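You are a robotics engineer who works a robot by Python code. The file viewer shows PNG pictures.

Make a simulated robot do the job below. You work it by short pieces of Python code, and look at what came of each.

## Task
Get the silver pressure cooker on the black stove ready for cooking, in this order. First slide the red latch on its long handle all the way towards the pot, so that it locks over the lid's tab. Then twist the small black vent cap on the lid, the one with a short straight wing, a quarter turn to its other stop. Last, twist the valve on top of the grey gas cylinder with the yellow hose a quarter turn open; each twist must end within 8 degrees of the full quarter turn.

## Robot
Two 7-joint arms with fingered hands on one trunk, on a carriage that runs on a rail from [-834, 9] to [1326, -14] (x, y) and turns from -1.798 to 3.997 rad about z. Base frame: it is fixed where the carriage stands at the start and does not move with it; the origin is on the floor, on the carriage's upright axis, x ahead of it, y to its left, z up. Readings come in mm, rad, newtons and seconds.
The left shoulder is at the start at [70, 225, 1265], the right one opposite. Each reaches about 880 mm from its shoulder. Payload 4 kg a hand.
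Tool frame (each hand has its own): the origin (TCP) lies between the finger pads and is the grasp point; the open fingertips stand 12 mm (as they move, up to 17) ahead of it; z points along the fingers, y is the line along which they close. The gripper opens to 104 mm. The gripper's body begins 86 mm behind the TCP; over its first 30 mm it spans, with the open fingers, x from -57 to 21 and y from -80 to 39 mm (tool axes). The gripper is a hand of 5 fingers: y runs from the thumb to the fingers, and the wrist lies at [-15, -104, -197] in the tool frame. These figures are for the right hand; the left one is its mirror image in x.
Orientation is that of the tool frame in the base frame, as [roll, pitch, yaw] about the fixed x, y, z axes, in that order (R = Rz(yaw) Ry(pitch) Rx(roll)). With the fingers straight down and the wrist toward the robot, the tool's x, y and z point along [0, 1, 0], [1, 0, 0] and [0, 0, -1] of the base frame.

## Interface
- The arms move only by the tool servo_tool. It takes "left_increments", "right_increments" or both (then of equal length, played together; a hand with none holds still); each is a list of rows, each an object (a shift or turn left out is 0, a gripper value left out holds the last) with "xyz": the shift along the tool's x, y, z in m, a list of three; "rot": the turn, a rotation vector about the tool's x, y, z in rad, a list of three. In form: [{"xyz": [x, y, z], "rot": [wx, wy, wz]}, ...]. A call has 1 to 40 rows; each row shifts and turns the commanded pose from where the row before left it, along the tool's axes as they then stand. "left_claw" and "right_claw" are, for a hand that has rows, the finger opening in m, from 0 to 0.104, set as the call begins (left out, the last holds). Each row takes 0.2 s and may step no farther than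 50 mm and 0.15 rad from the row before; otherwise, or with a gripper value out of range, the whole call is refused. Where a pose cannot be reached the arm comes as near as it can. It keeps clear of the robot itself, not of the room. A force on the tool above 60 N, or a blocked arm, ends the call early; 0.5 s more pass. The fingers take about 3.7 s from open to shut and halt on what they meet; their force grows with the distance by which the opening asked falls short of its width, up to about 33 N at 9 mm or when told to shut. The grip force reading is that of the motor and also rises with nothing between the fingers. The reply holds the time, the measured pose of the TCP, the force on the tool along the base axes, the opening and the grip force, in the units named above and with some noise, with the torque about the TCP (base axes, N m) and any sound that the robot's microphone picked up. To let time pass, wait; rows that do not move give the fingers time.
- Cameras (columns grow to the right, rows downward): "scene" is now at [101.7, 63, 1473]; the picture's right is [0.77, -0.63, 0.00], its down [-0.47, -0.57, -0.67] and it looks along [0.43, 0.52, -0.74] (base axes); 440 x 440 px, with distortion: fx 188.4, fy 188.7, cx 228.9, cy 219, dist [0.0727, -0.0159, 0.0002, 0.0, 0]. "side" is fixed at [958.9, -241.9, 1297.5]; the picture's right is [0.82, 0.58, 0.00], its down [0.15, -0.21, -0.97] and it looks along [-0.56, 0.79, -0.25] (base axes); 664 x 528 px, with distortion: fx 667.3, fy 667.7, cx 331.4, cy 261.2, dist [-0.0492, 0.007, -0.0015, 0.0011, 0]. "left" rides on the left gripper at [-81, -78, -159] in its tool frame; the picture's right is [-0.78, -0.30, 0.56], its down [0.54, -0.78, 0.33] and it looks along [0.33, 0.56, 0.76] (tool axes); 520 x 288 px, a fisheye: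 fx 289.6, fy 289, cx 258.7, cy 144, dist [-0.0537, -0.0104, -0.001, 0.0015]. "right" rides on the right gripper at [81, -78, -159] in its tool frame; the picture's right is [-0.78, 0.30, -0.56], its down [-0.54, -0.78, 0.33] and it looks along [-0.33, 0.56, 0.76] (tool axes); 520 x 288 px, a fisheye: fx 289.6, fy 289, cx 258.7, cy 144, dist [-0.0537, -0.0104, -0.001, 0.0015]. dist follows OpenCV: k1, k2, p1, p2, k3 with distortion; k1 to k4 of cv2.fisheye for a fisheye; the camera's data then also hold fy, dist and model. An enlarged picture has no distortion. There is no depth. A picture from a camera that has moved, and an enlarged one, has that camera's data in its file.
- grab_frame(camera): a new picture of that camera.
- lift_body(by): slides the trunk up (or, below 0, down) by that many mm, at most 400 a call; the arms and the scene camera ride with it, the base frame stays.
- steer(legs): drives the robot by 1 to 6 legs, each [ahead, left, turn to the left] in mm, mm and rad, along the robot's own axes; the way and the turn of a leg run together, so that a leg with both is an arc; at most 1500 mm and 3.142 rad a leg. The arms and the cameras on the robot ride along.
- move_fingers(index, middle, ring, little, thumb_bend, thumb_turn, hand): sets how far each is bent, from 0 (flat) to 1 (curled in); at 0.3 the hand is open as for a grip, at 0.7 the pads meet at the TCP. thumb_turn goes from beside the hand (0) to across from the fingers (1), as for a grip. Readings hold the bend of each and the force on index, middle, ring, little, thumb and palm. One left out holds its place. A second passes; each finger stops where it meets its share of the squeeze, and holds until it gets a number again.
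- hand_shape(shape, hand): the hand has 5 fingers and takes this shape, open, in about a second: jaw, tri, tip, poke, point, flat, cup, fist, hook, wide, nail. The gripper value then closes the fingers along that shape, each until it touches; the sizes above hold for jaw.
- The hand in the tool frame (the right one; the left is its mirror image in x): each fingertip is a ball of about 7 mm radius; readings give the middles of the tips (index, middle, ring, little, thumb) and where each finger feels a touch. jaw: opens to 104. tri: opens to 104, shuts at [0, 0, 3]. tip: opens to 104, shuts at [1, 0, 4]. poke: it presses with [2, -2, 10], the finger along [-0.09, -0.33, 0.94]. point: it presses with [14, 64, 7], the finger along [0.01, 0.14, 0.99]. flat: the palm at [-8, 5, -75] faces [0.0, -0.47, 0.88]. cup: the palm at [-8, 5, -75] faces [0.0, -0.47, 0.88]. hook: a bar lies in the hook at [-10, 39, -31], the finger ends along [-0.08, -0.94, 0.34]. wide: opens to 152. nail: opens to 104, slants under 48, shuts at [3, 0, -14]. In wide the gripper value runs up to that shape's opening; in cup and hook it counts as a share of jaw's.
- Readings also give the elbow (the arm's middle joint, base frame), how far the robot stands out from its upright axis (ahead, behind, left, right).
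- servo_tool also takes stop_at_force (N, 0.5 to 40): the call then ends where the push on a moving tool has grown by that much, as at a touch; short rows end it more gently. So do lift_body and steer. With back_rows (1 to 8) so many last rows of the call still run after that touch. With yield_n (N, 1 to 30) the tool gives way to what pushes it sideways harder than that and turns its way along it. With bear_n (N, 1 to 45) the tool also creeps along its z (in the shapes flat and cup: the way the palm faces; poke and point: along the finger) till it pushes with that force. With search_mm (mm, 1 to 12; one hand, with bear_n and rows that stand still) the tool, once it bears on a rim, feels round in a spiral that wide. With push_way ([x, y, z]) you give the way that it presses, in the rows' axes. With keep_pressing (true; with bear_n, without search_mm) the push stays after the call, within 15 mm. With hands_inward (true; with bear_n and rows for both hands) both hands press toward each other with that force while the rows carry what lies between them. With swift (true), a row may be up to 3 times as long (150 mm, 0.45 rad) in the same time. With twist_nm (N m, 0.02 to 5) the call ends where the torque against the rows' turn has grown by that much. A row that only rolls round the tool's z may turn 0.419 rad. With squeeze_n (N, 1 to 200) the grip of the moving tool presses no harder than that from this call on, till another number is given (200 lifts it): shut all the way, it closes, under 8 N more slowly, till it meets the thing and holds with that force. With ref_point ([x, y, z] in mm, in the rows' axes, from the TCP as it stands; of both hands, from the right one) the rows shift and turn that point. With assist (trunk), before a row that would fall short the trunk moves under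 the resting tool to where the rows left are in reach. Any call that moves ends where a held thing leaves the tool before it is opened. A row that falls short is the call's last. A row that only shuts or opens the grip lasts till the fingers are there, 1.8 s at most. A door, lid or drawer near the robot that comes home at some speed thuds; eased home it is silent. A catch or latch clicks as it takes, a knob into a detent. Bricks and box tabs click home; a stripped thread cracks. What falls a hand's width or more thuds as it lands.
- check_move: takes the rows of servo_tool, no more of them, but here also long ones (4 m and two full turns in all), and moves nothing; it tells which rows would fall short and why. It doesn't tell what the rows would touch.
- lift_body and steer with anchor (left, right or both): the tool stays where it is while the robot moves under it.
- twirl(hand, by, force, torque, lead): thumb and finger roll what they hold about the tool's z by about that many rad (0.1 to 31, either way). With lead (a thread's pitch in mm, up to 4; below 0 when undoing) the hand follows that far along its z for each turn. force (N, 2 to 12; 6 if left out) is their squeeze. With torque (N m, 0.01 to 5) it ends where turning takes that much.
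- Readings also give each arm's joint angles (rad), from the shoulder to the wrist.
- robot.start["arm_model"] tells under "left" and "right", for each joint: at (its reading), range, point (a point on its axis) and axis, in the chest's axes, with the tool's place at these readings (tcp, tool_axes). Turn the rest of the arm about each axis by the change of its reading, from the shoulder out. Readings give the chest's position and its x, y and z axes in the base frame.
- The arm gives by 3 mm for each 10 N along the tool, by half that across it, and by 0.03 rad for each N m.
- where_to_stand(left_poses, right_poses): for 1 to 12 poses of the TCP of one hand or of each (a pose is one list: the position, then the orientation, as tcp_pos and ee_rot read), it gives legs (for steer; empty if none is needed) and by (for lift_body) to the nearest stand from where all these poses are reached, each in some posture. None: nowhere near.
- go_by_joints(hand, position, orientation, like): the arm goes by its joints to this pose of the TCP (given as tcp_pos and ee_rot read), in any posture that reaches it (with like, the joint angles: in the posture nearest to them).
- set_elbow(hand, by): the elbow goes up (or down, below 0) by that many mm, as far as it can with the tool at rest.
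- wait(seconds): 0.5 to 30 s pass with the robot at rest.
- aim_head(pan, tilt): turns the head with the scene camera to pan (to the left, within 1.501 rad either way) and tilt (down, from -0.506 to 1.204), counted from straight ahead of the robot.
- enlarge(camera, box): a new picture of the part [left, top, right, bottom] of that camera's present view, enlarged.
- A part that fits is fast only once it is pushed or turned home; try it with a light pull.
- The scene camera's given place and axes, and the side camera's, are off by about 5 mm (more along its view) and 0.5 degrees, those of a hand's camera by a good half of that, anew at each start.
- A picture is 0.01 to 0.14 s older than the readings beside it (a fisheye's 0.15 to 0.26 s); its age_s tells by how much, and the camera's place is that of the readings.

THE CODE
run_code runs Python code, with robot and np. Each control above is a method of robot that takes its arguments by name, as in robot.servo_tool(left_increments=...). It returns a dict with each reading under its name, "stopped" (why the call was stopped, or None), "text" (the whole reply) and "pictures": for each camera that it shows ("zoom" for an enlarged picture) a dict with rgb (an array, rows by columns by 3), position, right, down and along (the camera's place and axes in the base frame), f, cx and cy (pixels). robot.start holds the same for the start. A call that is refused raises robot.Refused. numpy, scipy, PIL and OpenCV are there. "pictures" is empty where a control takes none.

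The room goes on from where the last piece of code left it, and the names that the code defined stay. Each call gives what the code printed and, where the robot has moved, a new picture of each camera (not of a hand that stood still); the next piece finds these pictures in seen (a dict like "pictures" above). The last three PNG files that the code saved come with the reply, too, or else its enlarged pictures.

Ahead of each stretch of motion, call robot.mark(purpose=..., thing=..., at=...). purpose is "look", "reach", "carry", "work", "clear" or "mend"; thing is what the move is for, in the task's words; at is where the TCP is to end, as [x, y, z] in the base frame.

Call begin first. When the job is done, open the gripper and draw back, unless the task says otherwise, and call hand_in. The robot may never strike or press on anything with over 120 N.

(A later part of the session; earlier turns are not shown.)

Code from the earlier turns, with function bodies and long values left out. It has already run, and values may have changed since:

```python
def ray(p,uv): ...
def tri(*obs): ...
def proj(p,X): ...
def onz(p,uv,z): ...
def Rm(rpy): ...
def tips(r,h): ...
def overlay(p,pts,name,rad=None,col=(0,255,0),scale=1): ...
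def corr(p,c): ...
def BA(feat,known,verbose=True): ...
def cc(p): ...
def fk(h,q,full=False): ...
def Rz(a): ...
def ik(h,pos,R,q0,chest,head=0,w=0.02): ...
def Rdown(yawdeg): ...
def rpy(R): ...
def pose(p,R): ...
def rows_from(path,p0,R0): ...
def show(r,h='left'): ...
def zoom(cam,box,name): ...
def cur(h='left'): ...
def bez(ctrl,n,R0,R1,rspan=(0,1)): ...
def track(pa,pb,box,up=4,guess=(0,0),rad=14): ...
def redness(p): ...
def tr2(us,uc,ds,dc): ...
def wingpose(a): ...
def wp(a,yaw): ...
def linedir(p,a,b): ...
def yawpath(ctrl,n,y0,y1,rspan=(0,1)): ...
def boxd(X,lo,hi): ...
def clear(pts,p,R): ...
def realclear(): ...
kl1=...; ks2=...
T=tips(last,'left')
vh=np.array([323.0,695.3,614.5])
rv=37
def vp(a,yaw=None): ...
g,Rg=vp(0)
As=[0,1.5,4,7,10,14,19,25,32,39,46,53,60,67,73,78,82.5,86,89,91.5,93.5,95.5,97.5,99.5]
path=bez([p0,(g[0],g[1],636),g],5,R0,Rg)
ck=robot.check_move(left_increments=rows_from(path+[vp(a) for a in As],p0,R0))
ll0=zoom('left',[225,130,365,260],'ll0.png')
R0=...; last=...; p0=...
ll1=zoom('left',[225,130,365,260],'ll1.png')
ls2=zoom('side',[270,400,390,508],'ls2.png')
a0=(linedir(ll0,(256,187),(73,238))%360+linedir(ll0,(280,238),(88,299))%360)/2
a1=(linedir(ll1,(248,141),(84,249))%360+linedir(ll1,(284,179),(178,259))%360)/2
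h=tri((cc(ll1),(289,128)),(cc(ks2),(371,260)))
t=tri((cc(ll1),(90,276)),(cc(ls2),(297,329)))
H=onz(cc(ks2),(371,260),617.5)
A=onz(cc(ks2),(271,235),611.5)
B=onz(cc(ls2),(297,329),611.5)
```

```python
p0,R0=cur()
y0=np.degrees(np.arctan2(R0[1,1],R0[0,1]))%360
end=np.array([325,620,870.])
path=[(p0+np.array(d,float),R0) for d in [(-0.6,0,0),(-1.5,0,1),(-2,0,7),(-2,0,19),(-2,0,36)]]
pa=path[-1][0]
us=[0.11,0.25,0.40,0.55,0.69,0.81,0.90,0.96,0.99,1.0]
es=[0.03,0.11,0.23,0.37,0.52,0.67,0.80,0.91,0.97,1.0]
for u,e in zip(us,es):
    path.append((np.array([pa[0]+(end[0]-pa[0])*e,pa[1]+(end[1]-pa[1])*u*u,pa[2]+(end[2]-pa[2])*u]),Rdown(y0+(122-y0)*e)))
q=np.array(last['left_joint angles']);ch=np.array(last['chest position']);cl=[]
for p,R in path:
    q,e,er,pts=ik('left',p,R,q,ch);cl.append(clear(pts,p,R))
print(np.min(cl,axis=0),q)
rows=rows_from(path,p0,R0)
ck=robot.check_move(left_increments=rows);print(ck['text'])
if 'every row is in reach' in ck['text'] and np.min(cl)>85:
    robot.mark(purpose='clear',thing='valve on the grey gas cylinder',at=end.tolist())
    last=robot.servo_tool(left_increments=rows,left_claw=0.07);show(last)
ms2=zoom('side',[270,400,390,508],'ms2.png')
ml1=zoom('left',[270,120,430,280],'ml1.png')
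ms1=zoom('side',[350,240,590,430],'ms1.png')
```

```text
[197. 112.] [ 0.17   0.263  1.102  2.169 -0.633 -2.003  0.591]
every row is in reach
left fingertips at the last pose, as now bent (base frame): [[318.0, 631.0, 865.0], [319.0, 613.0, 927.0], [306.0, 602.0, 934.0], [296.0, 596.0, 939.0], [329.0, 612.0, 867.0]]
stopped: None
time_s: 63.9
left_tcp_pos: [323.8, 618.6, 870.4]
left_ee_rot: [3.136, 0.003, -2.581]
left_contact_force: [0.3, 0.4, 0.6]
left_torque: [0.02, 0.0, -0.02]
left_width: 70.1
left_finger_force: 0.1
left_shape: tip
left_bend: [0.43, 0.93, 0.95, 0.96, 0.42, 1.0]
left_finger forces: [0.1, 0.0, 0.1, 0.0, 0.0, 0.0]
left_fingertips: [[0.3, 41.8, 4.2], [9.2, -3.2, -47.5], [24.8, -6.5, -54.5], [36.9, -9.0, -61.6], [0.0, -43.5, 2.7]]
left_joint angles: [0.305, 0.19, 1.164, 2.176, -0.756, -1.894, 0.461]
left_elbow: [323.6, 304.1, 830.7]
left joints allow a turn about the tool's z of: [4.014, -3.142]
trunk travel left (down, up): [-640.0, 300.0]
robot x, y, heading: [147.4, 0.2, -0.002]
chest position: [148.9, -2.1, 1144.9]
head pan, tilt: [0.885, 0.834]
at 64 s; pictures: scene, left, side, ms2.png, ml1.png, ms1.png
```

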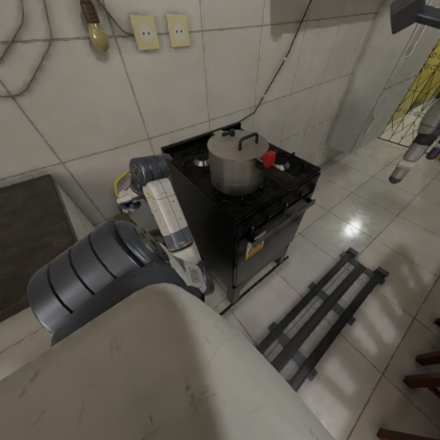

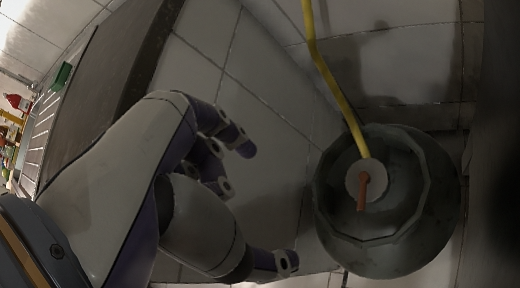

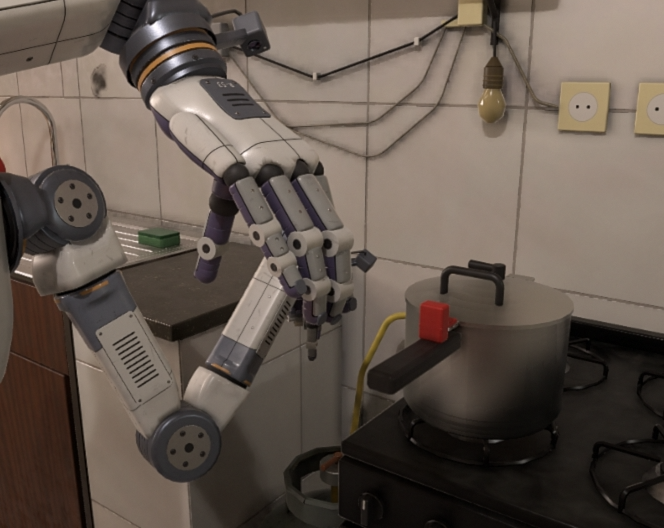

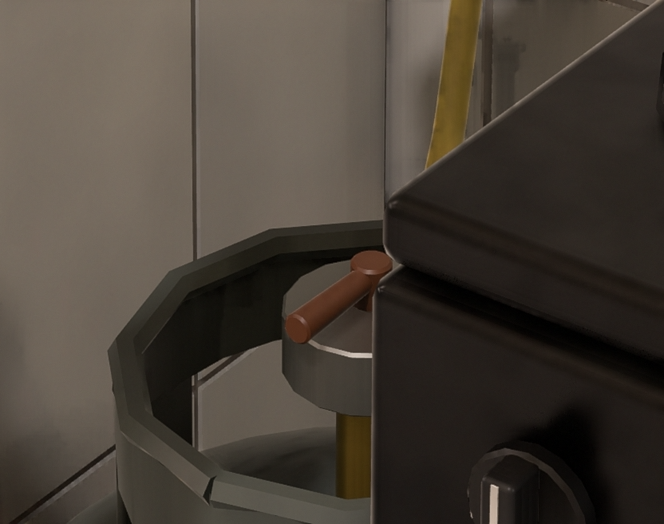

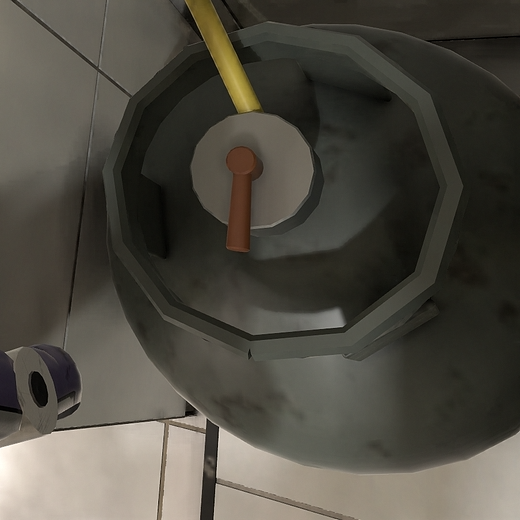

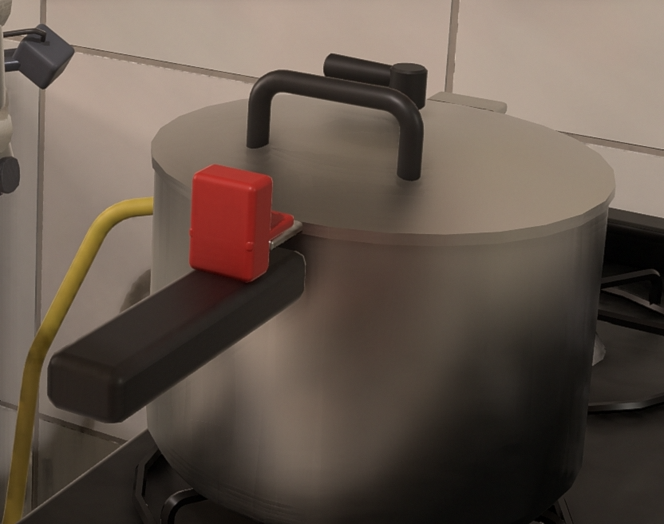

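Request:
hand_in()

```text
Handed in.
```

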